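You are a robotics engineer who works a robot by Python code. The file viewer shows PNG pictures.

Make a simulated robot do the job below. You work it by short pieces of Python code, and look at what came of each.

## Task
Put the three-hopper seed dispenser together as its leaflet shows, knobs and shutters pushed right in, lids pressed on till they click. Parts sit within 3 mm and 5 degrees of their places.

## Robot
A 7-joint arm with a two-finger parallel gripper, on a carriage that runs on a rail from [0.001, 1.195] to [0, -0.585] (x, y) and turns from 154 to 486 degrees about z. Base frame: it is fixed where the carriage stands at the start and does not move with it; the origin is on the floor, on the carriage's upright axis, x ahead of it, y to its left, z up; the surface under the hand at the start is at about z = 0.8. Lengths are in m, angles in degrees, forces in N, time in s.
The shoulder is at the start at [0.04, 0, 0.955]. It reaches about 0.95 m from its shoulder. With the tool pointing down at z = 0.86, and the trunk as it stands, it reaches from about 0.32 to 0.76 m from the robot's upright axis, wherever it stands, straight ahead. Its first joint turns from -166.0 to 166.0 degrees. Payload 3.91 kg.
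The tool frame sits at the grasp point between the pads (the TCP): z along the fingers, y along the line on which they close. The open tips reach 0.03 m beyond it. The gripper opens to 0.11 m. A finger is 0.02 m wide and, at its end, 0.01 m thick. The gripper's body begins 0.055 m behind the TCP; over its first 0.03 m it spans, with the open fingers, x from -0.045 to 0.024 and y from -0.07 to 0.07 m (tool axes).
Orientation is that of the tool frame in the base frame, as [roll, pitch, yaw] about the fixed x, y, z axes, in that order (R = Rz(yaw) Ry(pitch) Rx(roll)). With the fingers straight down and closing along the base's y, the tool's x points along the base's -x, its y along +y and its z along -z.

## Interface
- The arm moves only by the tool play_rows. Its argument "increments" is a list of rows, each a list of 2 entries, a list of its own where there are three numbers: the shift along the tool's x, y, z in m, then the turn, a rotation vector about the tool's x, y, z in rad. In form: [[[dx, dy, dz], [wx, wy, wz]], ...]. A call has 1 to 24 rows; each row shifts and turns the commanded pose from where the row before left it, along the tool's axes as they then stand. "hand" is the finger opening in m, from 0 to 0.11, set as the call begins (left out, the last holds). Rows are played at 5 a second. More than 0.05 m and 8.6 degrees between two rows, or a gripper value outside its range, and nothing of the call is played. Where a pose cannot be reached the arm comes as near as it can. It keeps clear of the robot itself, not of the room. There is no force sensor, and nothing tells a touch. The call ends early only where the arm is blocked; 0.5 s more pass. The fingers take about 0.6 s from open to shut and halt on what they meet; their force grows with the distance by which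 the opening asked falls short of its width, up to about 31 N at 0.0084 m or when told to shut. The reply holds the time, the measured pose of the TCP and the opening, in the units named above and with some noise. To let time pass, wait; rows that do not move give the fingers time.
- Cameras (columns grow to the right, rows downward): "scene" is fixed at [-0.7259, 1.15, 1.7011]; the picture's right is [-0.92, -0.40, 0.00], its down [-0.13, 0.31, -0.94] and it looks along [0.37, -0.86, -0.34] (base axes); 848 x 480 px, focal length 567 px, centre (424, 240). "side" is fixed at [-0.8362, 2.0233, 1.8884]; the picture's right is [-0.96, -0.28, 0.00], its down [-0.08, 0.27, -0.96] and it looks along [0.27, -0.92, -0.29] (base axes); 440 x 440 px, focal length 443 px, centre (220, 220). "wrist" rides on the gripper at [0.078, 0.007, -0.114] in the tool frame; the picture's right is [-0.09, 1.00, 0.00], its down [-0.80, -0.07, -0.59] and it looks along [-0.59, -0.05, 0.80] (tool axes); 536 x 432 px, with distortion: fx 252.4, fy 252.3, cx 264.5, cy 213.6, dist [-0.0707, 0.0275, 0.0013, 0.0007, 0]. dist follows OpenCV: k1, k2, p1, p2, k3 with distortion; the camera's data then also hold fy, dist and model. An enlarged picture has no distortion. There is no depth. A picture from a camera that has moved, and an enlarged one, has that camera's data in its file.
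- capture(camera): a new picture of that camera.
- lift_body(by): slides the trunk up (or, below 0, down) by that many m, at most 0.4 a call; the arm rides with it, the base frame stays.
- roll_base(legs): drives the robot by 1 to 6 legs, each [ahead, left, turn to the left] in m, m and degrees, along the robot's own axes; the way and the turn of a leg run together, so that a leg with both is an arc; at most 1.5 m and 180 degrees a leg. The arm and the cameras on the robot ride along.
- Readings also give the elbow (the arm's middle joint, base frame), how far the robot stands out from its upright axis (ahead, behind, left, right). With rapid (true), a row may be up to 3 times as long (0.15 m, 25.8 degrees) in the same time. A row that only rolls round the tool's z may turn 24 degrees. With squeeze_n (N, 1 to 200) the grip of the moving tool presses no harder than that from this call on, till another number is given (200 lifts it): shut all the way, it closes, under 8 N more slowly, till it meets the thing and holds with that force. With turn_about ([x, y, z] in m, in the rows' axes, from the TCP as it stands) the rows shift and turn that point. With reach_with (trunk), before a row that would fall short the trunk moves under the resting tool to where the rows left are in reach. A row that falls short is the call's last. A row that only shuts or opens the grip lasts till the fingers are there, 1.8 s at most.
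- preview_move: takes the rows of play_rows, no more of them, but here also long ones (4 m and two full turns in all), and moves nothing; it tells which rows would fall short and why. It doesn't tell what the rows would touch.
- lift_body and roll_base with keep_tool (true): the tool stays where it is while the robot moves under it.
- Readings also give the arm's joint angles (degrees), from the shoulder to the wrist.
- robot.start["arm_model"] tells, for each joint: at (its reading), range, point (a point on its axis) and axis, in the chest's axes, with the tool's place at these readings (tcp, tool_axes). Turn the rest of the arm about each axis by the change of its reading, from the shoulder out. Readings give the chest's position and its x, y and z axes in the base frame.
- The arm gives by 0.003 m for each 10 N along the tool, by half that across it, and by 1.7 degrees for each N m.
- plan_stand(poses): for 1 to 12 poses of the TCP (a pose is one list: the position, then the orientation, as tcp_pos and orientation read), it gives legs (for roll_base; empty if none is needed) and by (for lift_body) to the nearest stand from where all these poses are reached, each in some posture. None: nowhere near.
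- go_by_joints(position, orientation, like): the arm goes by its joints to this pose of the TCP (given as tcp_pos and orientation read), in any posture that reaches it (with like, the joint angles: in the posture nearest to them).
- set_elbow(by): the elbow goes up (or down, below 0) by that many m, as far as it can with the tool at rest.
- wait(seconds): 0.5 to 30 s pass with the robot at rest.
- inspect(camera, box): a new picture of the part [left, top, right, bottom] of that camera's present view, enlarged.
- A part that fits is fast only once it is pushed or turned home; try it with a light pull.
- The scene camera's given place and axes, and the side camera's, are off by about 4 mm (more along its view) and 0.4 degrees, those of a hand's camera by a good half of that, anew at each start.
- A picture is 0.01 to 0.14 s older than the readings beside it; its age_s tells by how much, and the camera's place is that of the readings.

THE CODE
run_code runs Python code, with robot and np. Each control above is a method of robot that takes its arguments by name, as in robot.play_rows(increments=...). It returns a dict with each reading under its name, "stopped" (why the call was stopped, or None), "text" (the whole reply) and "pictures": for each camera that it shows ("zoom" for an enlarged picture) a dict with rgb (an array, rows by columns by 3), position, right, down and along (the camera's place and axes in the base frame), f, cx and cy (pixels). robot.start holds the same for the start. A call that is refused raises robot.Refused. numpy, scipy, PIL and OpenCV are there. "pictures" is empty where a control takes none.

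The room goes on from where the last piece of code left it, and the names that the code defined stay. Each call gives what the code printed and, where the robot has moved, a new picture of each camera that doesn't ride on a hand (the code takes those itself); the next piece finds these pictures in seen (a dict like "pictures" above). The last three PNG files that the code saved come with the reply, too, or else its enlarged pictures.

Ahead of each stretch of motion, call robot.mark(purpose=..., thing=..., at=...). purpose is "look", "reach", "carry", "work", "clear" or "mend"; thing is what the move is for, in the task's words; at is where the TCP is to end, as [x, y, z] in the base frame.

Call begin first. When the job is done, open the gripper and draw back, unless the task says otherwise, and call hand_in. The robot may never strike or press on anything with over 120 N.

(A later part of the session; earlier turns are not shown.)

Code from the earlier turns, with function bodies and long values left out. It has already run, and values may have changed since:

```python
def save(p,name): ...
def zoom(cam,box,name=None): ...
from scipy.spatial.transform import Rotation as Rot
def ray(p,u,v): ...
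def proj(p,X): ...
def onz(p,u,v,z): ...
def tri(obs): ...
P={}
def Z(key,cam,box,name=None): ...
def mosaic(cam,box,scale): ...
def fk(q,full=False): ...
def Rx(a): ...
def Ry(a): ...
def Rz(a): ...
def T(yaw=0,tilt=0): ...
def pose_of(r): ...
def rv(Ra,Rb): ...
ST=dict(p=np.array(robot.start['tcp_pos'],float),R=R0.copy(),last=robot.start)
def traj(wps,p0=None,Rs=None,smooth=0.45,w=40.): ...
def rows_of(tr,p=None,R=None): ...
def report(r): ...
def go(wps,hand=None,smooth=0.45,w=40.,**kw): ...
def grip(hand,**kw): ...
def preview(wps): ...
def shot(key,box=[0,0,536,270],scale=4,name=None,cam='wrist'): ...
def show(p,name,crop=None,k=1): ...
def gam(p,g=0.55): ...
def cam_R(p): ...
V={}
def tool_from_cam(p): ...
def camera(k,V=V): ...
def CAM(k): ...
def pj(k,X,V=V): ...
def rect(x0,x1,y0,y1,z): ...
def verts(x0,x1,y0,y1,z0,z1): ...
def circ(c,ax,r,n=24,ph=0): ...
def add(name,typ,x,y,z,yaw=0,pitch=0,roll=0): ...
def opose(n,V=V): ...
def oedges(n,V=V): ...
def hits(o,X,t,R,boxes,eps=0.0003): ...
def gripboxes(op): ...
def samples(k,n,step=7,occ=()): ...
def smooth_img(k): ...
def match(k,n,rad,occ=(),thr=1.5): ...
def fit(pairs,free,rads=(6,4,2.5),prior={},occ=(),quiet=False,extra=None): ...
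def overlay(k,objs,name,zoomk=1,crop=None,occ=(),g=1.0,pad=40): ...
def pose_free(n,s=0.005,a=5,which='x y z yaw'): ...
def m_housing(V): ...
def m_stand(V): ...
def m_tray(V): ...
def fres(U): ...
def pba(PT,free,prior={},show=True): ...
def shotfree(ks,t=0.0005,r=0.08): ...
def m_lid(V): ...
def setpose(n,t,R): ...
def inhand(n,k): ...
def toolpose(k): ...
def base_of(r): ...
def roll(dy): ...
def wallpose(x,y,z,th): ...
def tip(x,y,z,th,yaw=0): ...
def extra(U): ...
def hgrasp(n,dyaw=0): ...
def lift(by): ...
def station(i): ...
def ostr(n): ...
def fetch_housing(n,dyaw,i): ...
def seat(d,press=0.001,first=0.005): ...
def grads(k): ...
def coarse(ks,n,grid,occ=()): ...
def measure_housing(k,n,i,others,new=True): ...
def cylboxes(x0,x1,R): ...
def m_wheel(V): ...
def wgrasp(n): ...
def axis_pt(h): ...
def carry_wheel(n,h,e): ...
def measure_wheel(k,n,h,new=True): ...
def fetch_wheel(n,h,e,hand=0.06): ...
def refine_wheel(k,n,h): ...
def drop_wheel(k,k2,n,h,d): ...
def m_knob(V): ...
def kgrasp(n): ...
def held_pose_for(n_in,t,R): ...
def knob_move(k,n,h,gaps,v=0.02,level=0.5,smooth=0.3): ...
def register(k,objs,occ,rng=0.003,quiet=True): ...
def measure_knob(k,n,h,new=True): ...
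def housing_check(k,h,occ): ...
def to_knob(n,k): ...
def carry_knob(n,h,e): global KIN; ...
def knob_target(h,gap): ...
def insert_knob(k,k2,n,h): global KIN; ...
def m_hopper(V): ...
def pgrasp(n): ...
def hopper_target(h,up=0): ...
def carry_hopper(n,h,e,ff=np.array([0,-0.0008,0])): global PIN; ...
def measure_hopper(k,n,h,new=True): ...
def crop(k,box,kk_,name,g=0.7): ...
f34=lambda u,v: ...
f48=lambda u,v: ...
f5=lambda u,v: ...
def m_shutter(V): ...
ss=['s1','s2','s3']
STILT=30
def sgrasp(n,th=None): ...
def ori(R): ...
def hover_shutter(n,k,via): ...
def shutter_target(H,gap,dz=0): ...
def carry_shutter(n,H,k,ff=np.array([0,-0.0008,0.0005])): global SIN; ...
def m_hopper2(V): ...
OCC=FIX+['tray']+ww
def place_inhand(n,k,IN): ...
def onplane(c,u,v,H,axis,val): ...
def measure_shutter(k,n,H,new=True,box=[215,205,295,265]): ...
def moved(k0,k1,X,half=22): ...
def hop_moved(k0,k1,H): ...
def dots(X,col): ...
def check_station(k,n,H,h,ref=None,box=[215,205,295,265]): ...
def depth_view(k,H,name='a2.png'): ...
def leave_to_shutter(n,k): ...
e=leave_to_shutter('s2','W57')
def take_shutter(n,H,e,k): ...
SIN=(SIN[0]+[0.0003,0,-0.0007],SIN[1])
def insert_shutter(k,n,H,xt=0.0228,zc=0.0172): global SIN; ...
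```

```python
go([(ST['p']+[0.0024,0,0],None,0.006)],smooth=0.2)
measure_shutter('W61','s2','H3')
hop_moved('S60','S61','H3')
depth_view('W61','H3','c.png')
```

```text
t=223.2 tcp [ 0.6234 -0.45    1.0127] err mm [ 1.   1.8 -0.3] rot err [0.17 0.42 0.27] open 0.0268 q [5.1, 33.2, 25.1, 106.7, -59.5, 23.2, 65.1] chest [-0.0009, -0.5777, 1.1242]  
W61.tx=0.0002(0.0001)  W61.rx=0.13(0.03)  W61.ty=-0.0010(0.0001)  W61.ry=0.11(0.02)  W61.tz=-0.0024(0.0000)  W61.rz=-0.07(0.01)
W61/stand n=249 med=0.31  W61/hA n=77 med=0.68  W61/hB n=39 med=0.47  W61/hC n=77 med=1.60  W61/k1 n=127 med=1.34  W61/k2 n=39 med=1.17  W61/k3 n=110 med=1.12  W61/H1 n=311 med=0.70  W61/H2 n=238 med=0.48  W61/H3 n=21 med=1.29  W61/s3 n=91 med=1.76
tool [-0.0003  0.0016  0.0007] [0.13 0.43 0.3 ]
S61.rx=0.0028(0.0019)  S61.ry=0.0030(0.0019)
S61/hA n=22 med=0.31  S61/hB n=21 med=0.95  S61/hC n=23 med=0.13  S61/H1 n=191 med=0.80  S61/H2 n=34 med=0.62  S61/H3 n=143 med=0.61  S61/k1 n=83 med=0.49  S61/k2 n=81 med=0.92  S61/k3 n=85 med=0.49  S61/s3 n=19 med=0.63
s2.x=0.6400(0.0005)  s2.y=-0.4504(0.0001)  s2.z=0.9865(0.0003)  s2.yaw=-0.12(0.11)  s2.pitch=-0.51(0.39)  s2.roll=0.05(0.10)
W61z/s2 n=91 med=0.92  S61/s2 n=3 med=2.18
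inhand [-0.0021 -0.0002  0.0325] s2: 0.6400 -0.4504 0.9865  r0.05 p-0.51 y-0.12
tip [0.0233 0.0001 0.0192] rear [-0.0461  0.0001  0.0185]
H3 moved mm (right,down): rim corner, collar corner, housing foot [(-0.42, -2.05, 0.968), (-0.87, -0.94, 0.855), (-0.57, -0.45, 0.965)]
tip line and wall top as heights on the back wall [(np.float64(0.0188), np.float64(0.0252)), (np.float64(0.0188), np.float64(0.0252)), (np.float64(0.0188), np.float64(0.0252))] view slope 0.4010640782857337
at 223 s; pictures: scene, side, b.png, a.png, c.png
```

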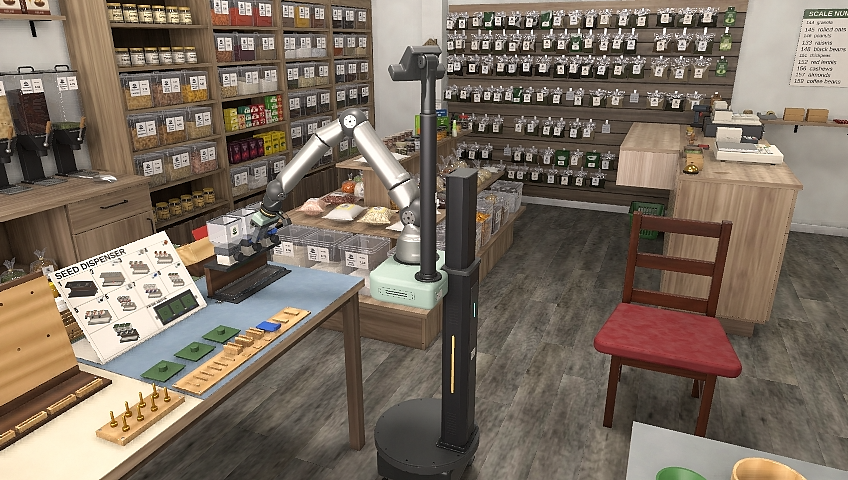

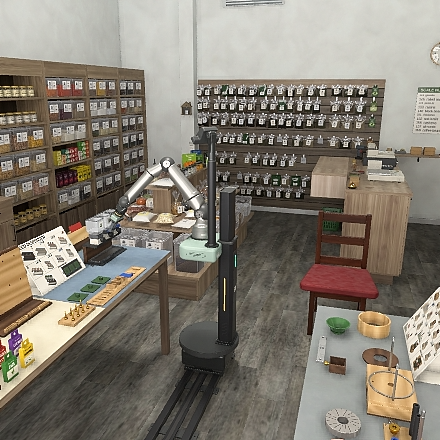

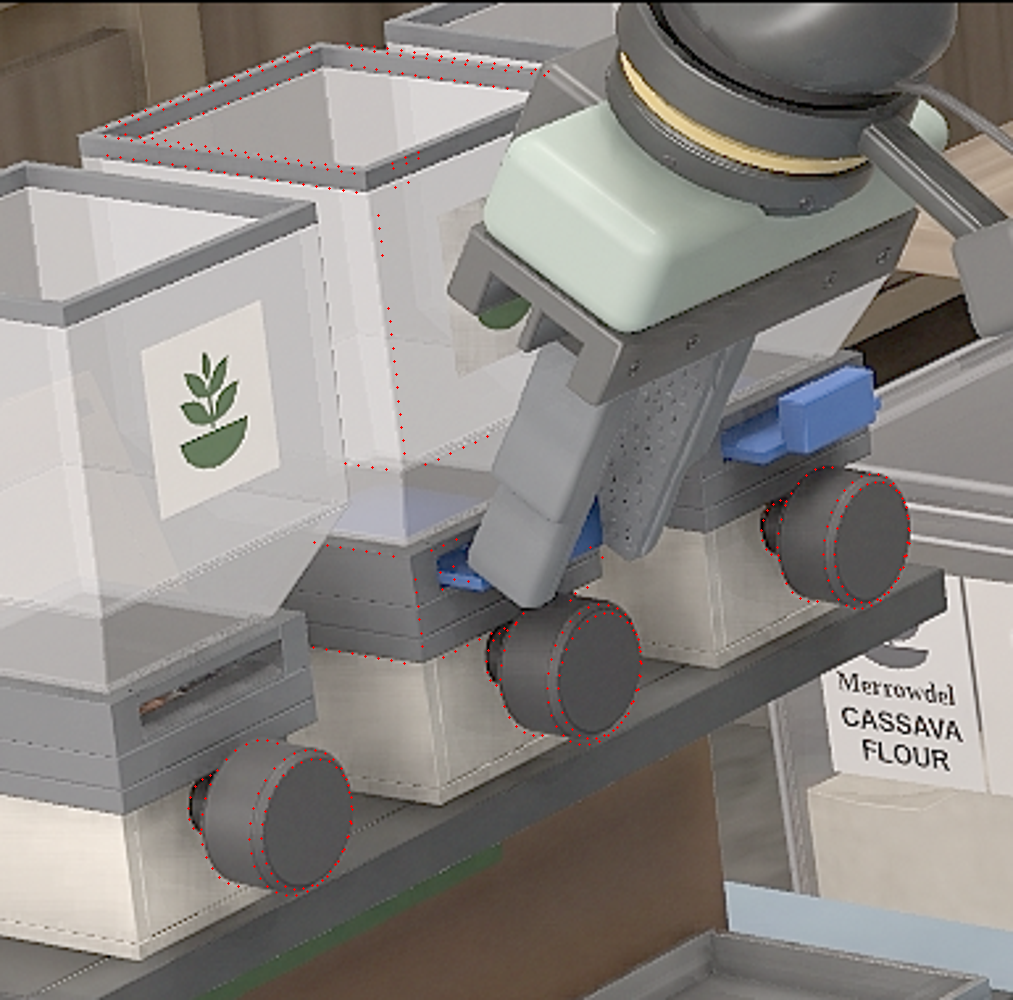

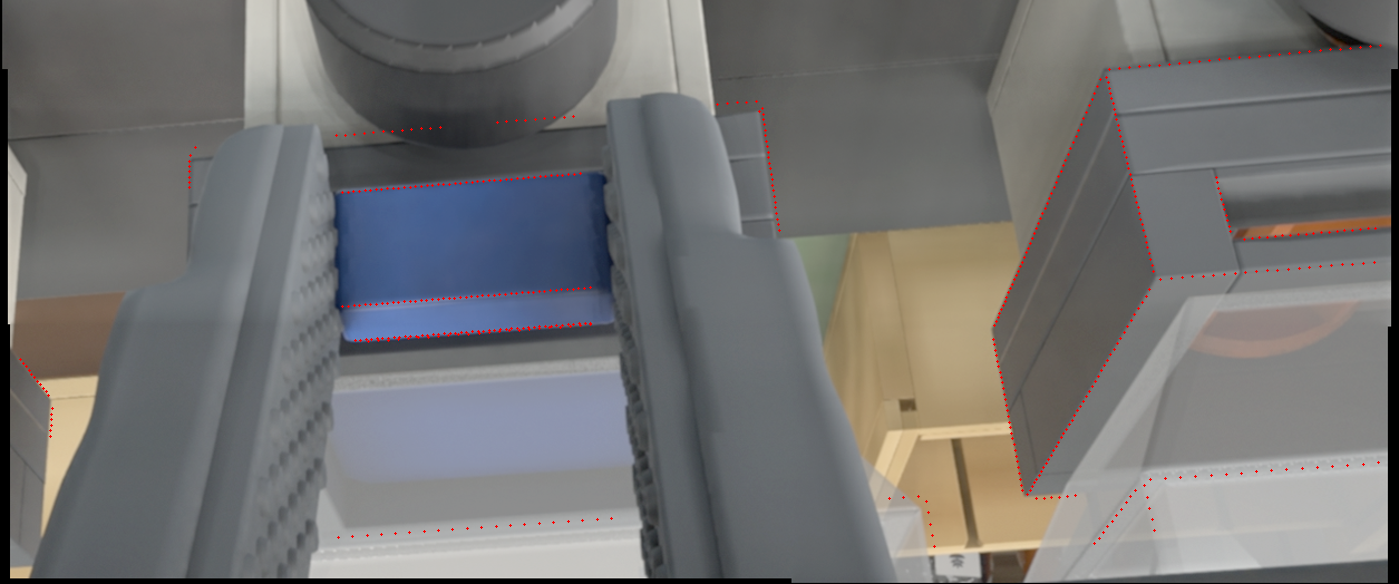

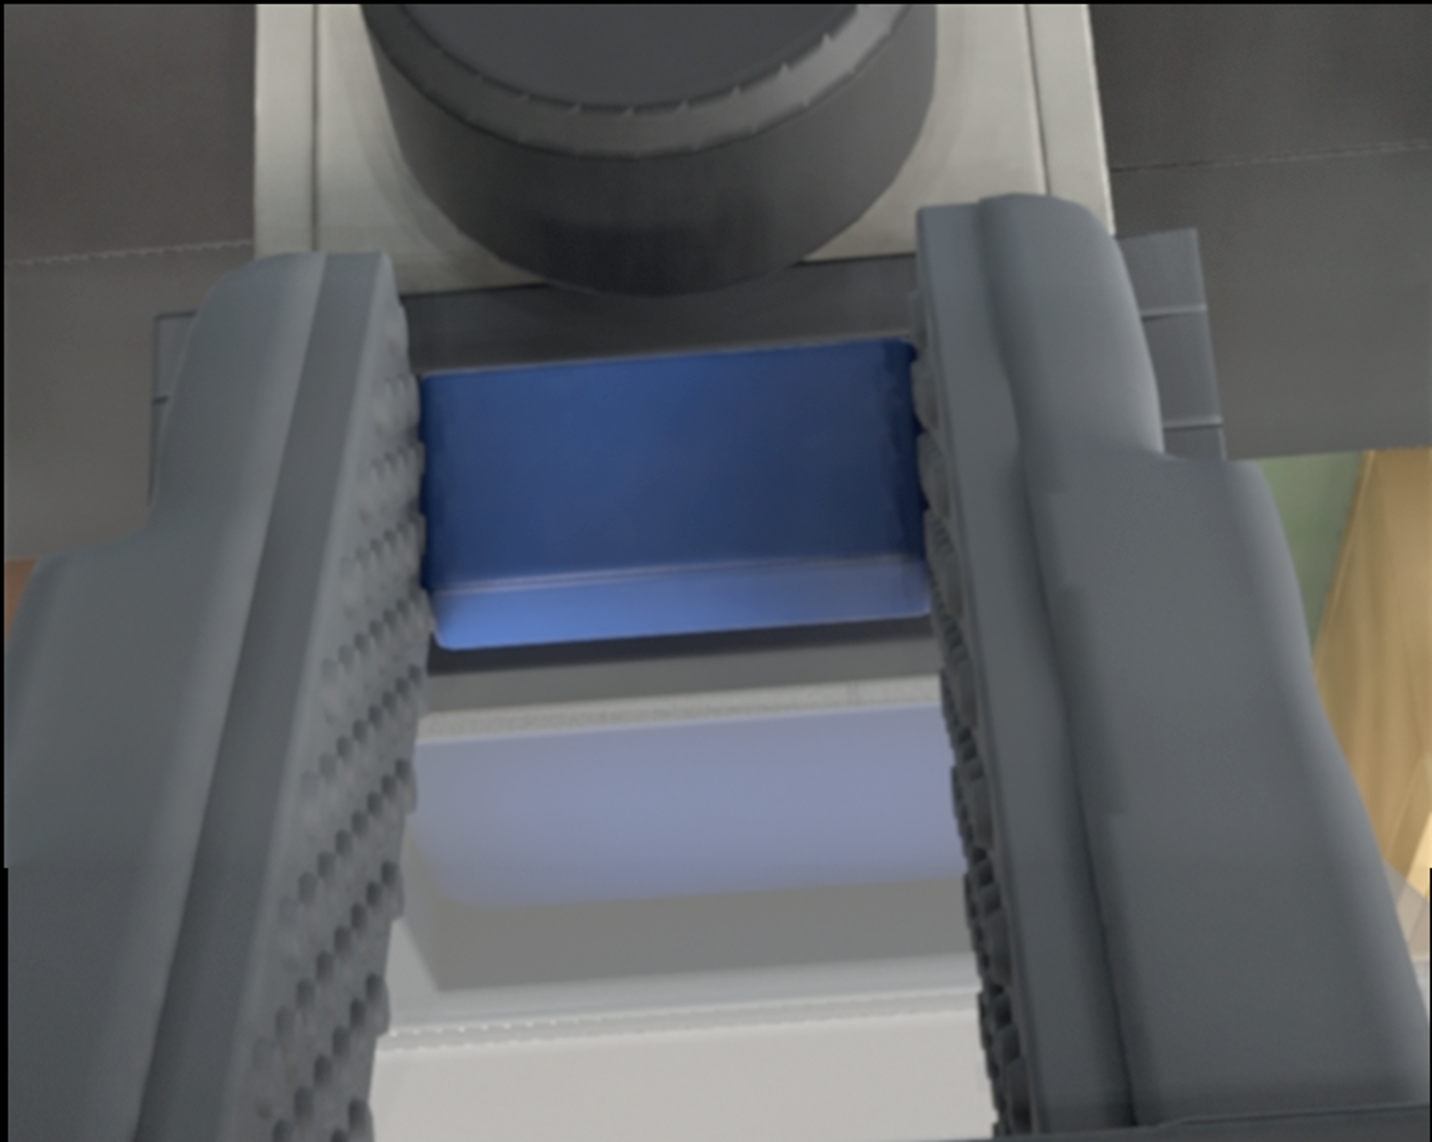

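```python
robot.mark(purpose='clear',thing='shutter',at=(ST['p']+[-0.03,0,0.02]).tolist())
grip(0.04)
check_station('W62','s2','H3','hB','S59')
depth_view('W62','H3','c.png')
```

```text
t=223.8 tcp [ 0.6238 -0.4512  1.0128] err mm [ 1.4  0.6 -0.2] rot err [ 0.34 -0.08  0.27] open 0.0397 q [4.7, 33.2, 24.4, 107.0, -60.3, 22.3, 66.0] chest [-0.0006, -0.5776, 1.1241]  
W62.tx=-0.0002(0.0001)  W62.rx=-0.00(0.03)  W62.ty=-0.0009(0.0001)  W62.ry=0.14(0.03)  W62.tz=-0.0019(0.0000)  W62.rz=0.02(0.01)
W62/stand n=245 med=0.35  W62/hA n=77 med=0.60  W62/hC n=79 med=1.14  W62/k1 n=141 med=1.04  W62/k3 n=115 med=1.14  W62/H1 n=307 med=0.72  W62/H2 n=220 med=0.55  W62/s3 n=83 med=1.59
tool [ 0.0009  0.0007 -0.0007] [ 0.33 -0.15  0.39]
H3.x=0.6849(0.0002)  H3.y=-0.4506(0.0005)  H3.z=0.9694(0.0002)  H3.pitch=0.42(0.13)  H3.roll=-0.15(0.13)  H3.yaw=0.42(0.24)
W62z/H3 n=99 med=0.64  S62/H3 n=149 med=0.36
coarse {'s2.x': -0.003}
s2.x=0.6356(0.0003)  s2.y=-0.4507(0.0001)  s2.yaw=0.30(0.27)  s2.z=0.9850(0.0001)
W62z/s2 n=107 med=0.42  S62/s2 n=5 med=1.44
shutter rear in hopper [-0.0494  0.0002  0.0152]
H3 moved mm (right,down): rim corner, collar corner, housing foot [(0.16, 0.24, 0.968), (-0.71, 3.56, 0.582), (0.5, -0.19, 0.939)]
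tip line and wall top as heights on the back wall [(np.float64(0.0214), np.float64(0.0264)), (np.float64(0.021), np.float64(0.0264)), (np.float64(0.0214), np.float64(0.0264))] view slope 0.3924454655647412
at 224 s; pictures: scene, side, b.png, a.png, c.png
```

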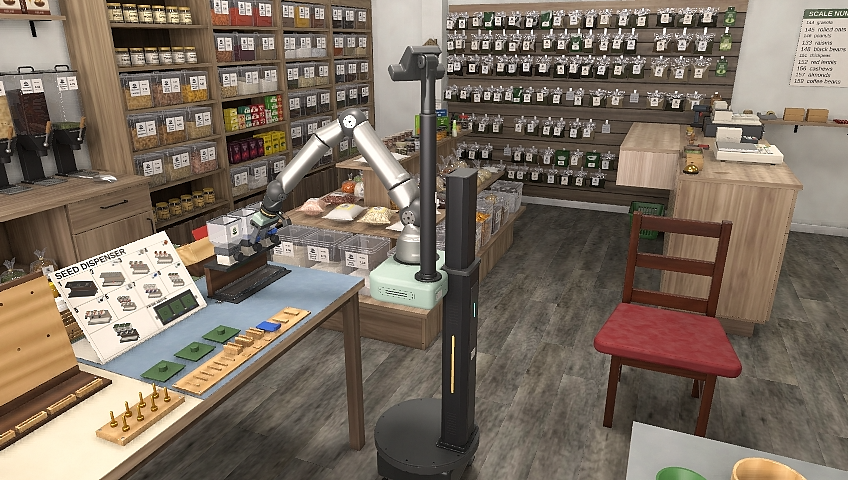

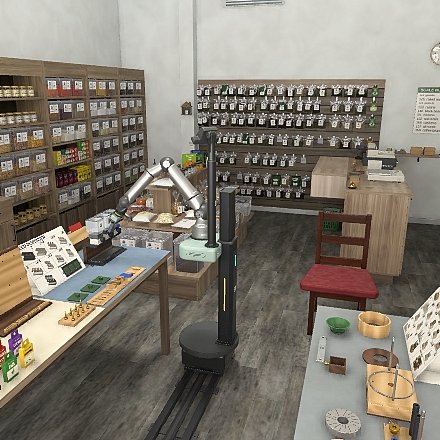

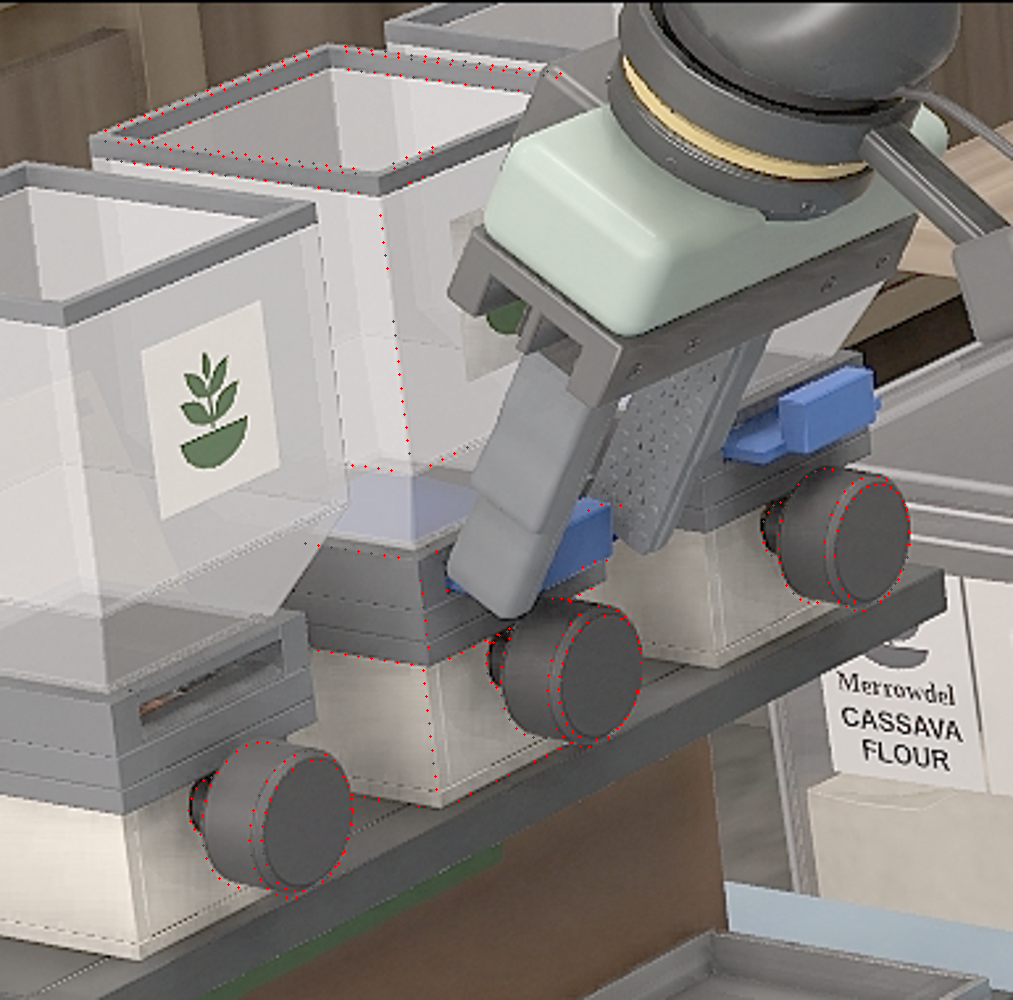

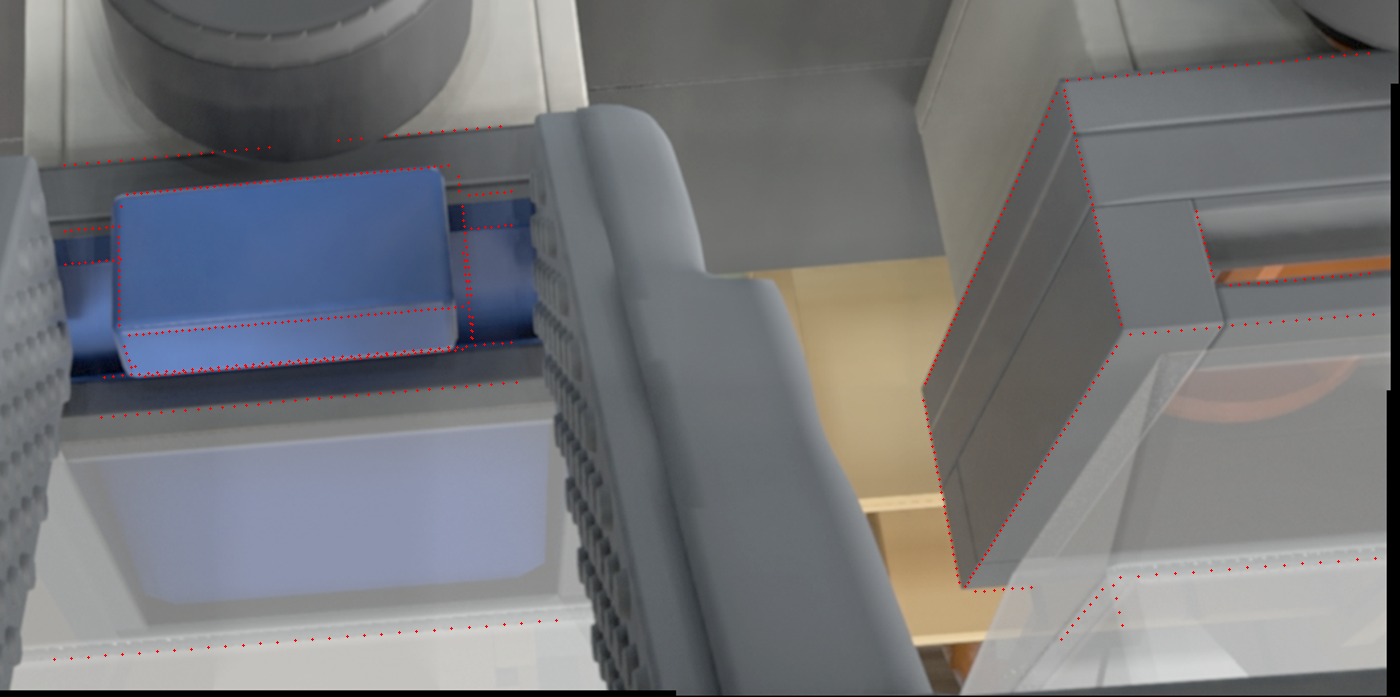

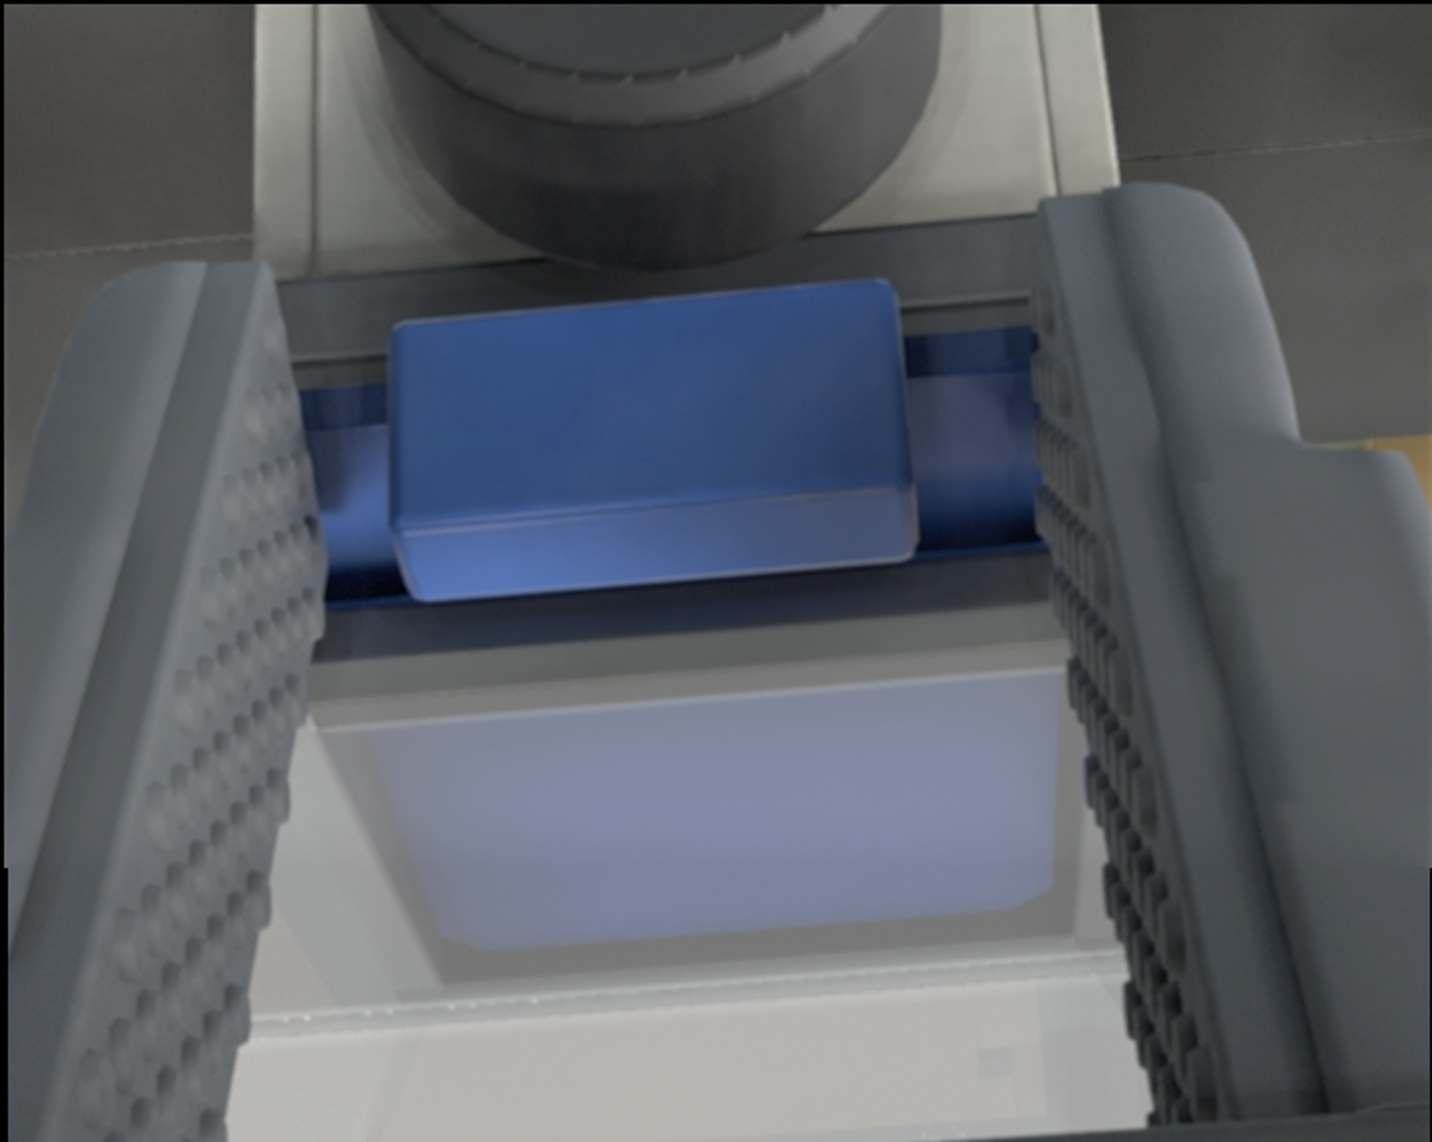

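```python
go([(ST['p']-0.012*ST['R'][:,2],None,0.04)],smooth=0.2)
check_station('W63','s2','H3','hB','S59')
depth_view('W63','H3','c.png')
```

```text
t=224.9 tcp [ 0.6189 -0.4501  1.0226] err mm [ 2.6  1.6 -0.8] rot err [ 0.43 -0.08  0.22] open 0.0397 q [5.4, 31.5, 25.4, 107.9, -58.9, 22.9, 65.0] chest [-0.0005, -0.5776, 1.1241]  
W63.tx=0.0002(0.0001)  W63.rx=0.12(0.03)  W63.ty=-0.0008(0.0001)  W63.ry=0.17(0.03)  W63.tz=-0.0008(0.0000)  W63.rz=-0.09(0.01)
W63/stand n=242 med=0.38  W63/hA n=72 med=0.43  W63/hC n=73 med=1.37  W63/k1 n=118 med=1.22  W63/k3 n=104 med=1.11  W63/H1 n=322 med=0.49  W63/H2 n=220 med=0.42  W63/s3 n=89 med=1.70
tool [ 0.0009  0.0015 -0.0001] [ 0.37 -0.1   0.29]
H3.x=0.6856(0.0002)  H3.y=-0.4508(0.0002)  H3.z=0.9693(0.0001)  H3.pitch=0.13(0.10)  H3.roll=0.02(0.13)  H3.yaw=0.55(0.22)
W63z/H3 n=132 med=0.25  S63/H3 n=136 med=0.34
coarse {'s2.x': 0.0006}
s2.x=0.6396(0.0002)  s2.y=-0.4515(0.0000)  s2.yaw=0.52(0.29)  s2.z=0.9845(0.0001)
W63z/s2 n=120 med=0.68  S63/s2 n=8 med=0.33
shutter rear in hopper [-0.046  -0.0002  0.0152]
H3 moved mm (right,down): rim corner, collar corner, housing foot [(-0.31, 0.5, 0.977), (0.31, 0.3, 0.796), (0.46, -0.2, 0.938)]
tip line and wall top as heights on the back wall [(np.float64(0.0181), np.float64(0.0241)), (np.float64(0.0181), np.float64(0.0241)), (np.float64(0.0181), np.float64(0.0241))] view slope 0.43181242978739126
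at 225 s; pictures: scene, side, b.png, a.png, c.png
```

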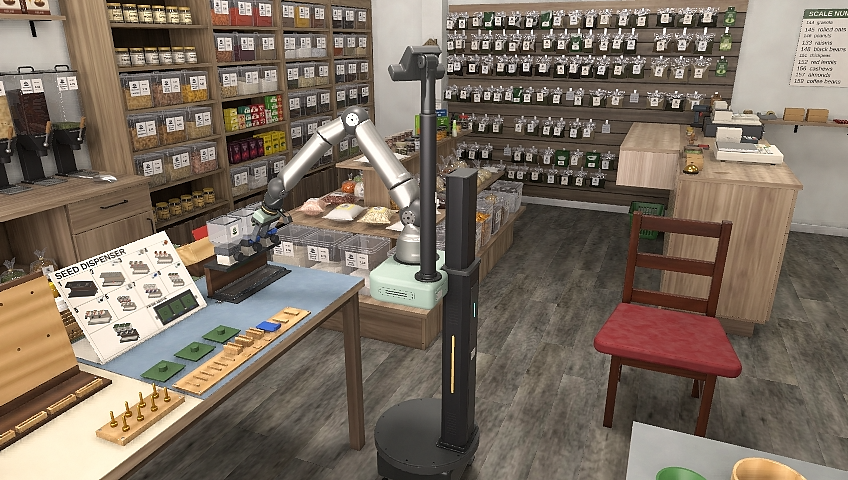

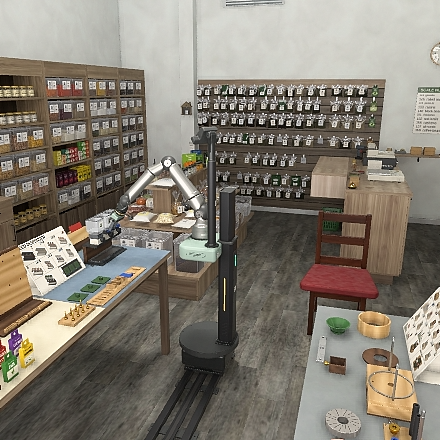

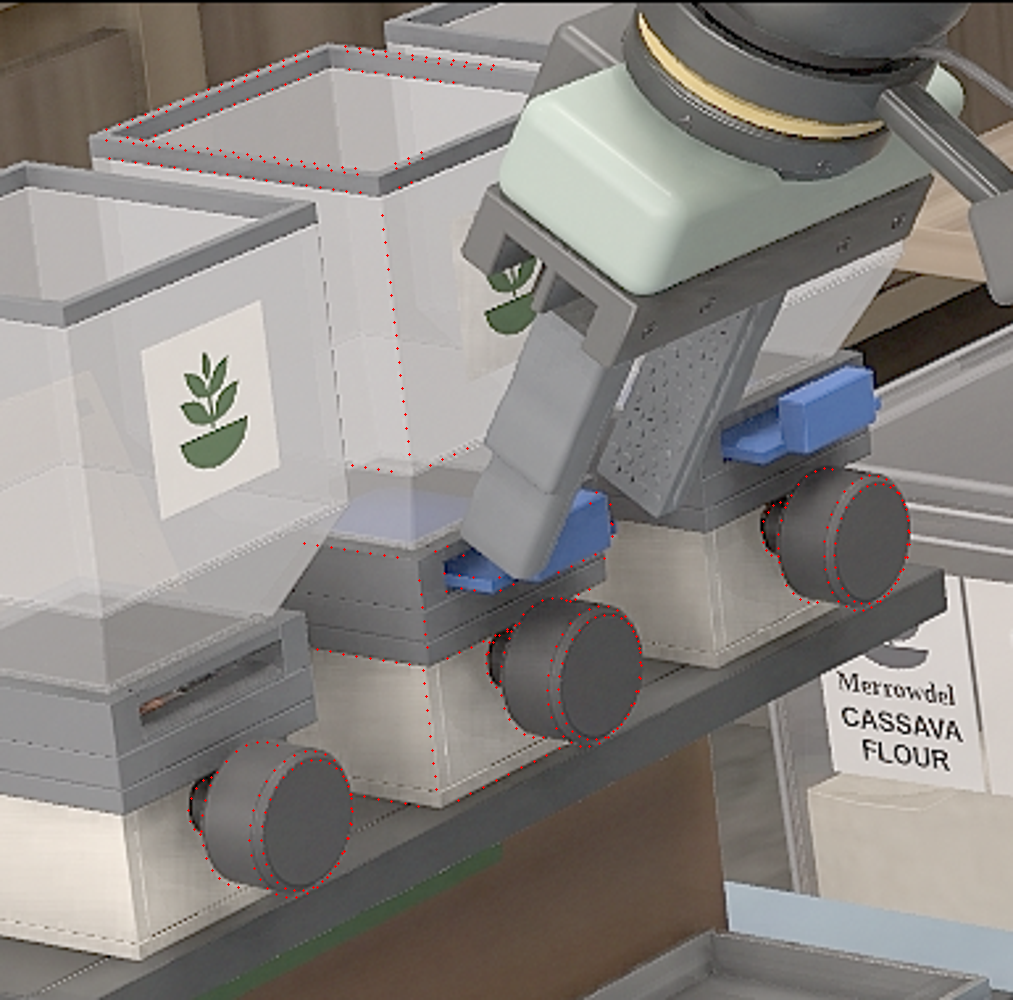

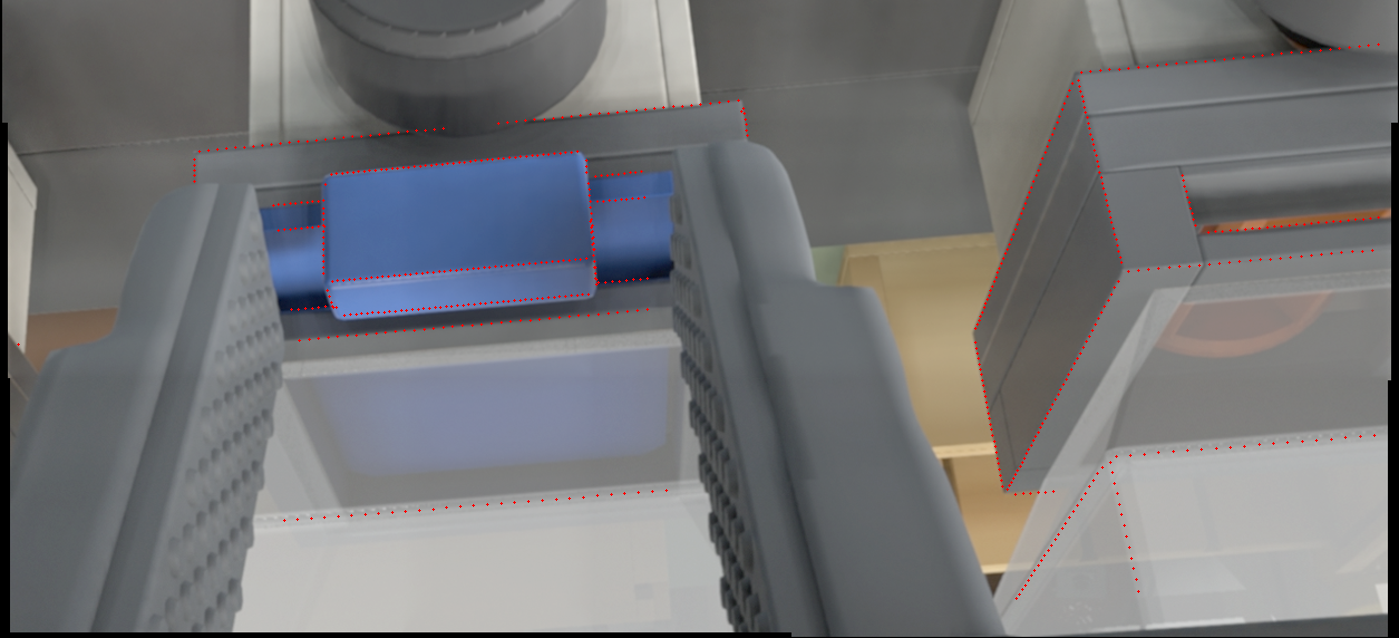

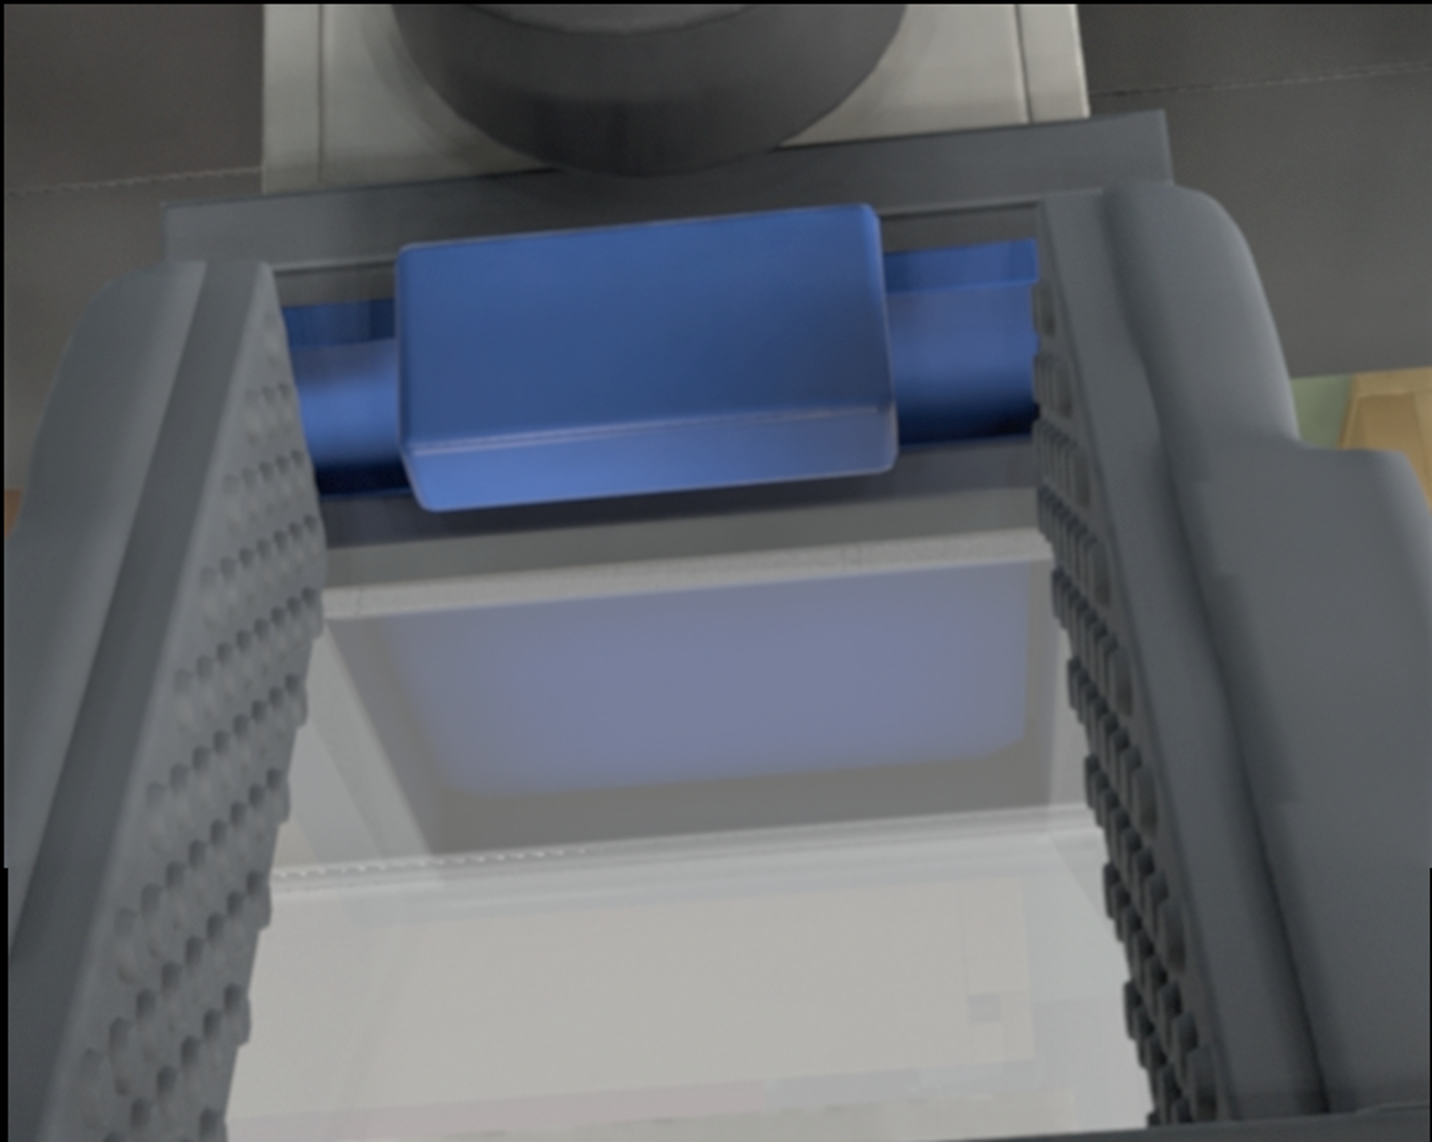

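```python
def sgrasp(n,th=None):
    th=STILT if th is None else th
    t,R=opose(n);Rg=T(0,th);F=t+R@np.array([-0.004,0,0.0037])
    return F-0.0305*Rg[:,2],Rg
V['H3.pitch']=V['H3.roll']=0;V['H3.z']=0.9695;V['s2.pitch']=V['s2.roll']=0
p0=ST['p'].copy();g,Rg=sgrasp('s1');mid=g+(p0-g)*0.4;mid[2]=1.0
e=hover_shutter('s1','W64',[(p0+[-0.018,0,0.004],None,0.08),(p0+[-0.05,0,0.008],None,0.14),(mid,Rg,0.22)])
shot('S64',[215,205,295,265],6,cam='scene')
crop('S64',(60,90,480,330),3.5,'a1.png',g=0.55)
```

```text
t=228.6 tcp [ 0.3296 -0.1682  0.8691] err mm [ 0.8  0.8 -1.8] rot err [-0.   0.1  0.2] open 0.0397 q [-47.3, 46.1, 21.2, 116.4, -88.1, 40.7, 141.1] chest [0.0004, -0.5758, 1.1243]  
W64.tx=-0.0014(0.0003)  W64.rx=-0.00(0.07)  W64.ty=-0.0010(0.0003)  W64.ry=0.01(0.08)  W64.tz=-0.0003(0.0004)  W64.rz=-0.03(0.09)
W64/s1 n=146 med=0.33
tool [-0.     -0.0002 -0.0018] [0.12 0.03 0.27]
at 229 s; pictures: scene, side, c.png, a1.png
```

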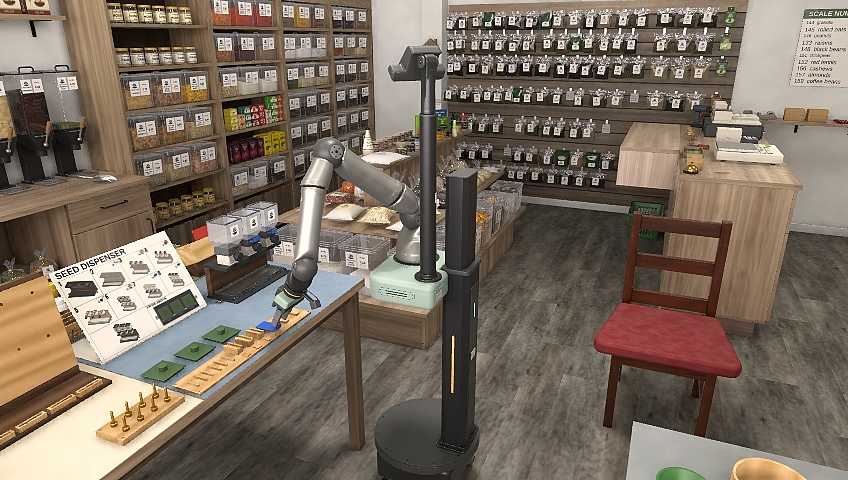

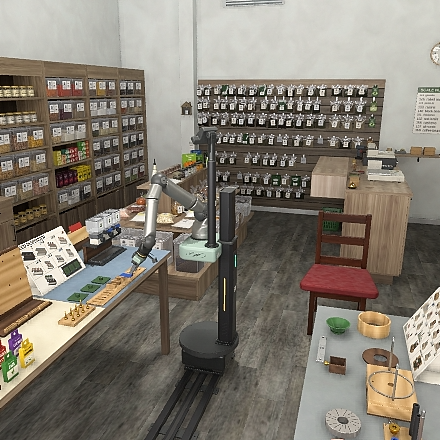

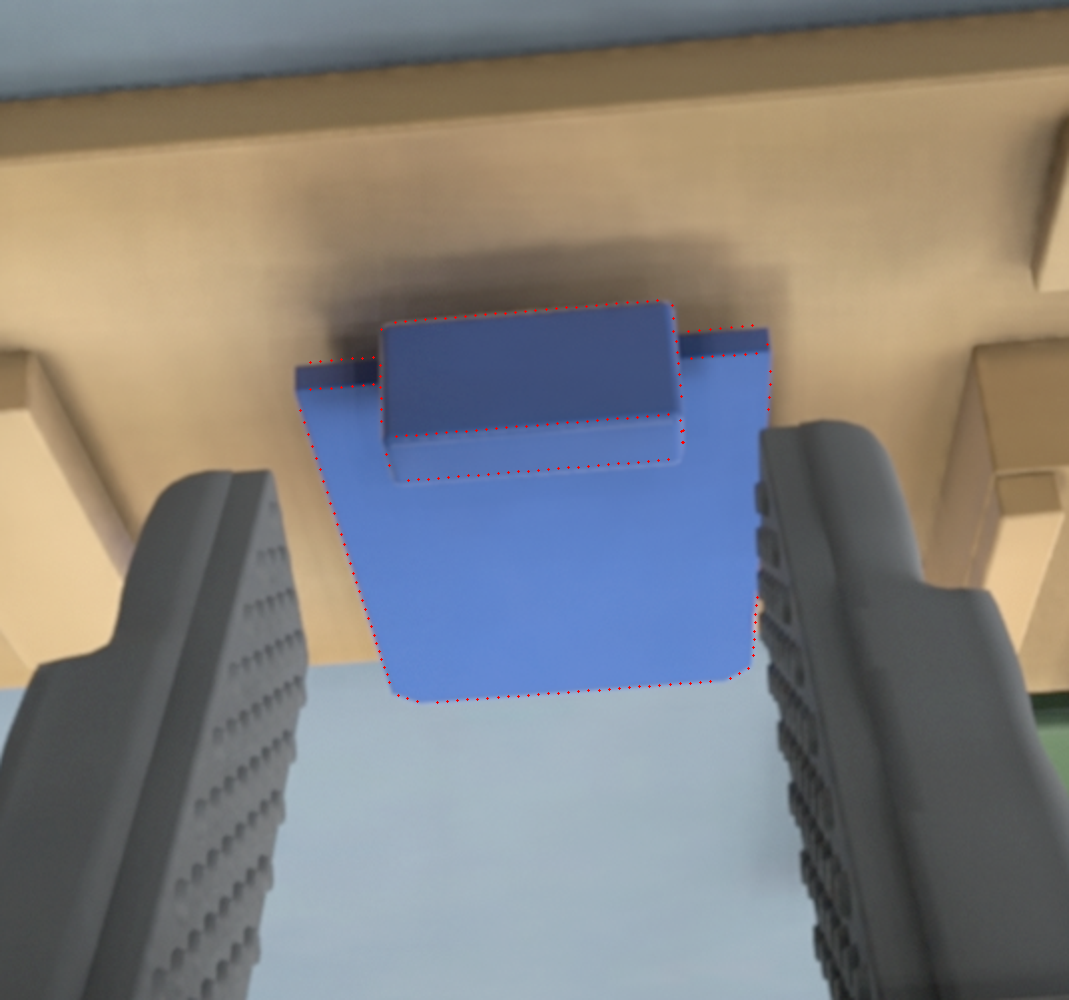

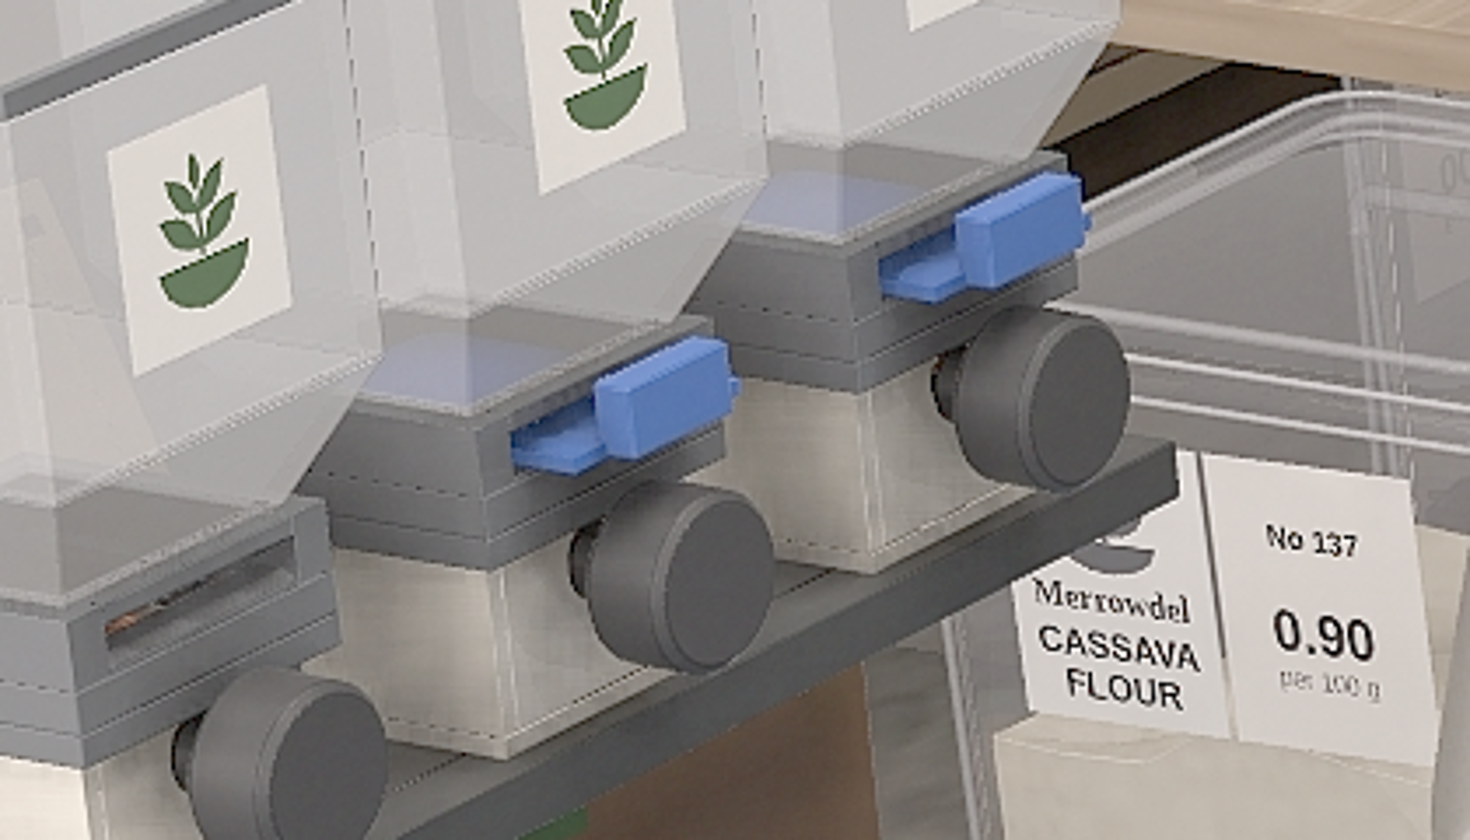

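```python
P['S64']['tcp'],P['S64']['Rt']=ST['p'].copy(),ST['R'].copy();V['S64.rx']=0.013;V['S64.ry']=0.002
for n,H,kz in (('s3','H2','W56z'),('s2','H3','W63z')):
    V[n+'.z']=0.9845
    fit([('S64',H),(kz,H)],{H+'.x':0.001,H+'.y':0.001,H+'.yaw':0.3},rads=(3,2.5),occ=OCC+['s2','s3'])
    fit([('S64',n),(kz,n)],{n+'.x':0.002,n+'.y':0.001,n+'.z':0.001,n+'.yaw':0.3},rads=(4,3,2.5),occ=OCC+['s2','s3'])
    print(n,opose(H)[1].T@(opose(n)[0]-opose(H)[0]))
overlay('S64',['s2','s3','H2','H3'],'c.png',zoomk=None,crop=(170,140,400,290),occ=OCC+['s2','s3'],g=0.55)
take_shutter('s1','H1',e*[1,1,0.7],'W65')
SIN=(SIN[0]+[0.0003,0,-0.0009],SIN[1])
measure_shutter('W66','s1','H1',box=[205,210,285,270])
```

```text
H2.x=0.6848(0.0001)  H2.y=-0.5538(0.0003)  H2.yaw=0.13(0.15)
S64/H2 n=92 med=0.38  W56z/H2 n=102 med=0.44
s3.x=0.6393(0.0003)  s3.y=-0.5536(0.0001)  s3.z=0.9847(0.0002)  s3.yaw=0.00(0.24)
S64/s3 n=18 med=0.28  W56z/s3 n=114 med=0.51
s3 [-0.0455  0.0003  0.0152]
H3.x=0.6853(0.0000)  H3.y=-0.4508(0.0001)  H3.yaw=0.50(0.12)
S64/H3 n=210 med=0.41  W63z/H3 n=131 med=0.28
s2.x=0.6389(0.0003)  s2.y=-0.4515(0.0000)  s2.z=0.9850(0.0002)  s2.yaw=0.45(0.22)
S64/s2 n=18 med=0.75  W63z/s2 n=121 med=0.53
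s2 [-0.0465 -0.0003  0.0155]
t=230.0 tcp [ 0.3344 -0.1661  0.8464] err mm [ 2.   1.7 -0.1] rot err [-0.   0.1  0.2] open 0.0397 q [-47.4, 49.5, 20.7, 115.0, -91.4, 40.8, 143.9] chest [0.0005, -0.5758, 1.1247]  
W65.tx=0.0003(0.0003)  W65.rx=-0.07(0.07)  W65.ty=-0.0003(0.0002)  W65.ry=0.05(0.08)  W65.tz=-0.0014(0.0004)  W65.rz=0.01(0.09)
W65/s1 n=135 med=0.37
tool [-0.0007  0.0001  0.0004] [0.05 0.01 0.31]
[-0.0017 -0.0004  0.038 ] [-0.0012  0.0003  0.002 ]
Traceback (most recent call last):
  File "code119", line 8, in <module>
    take_shutter('s1','H1',e*[1,1,0.7],'W65')
    ~~~~~~~~~~~~^^^^^^^^^^^^^^^^^^^^^^^^^^^^^
  File "code113", line 10, in take_shutter
    assert np.abs(toolpose(k)[0]-g).max()<0.0018
           ^^^^^^^^^^^^^^^^^^^^^^^^^^^^^^^^^^^^^
AssertionError
at 230 s; pictures: scene, side, c.png
```

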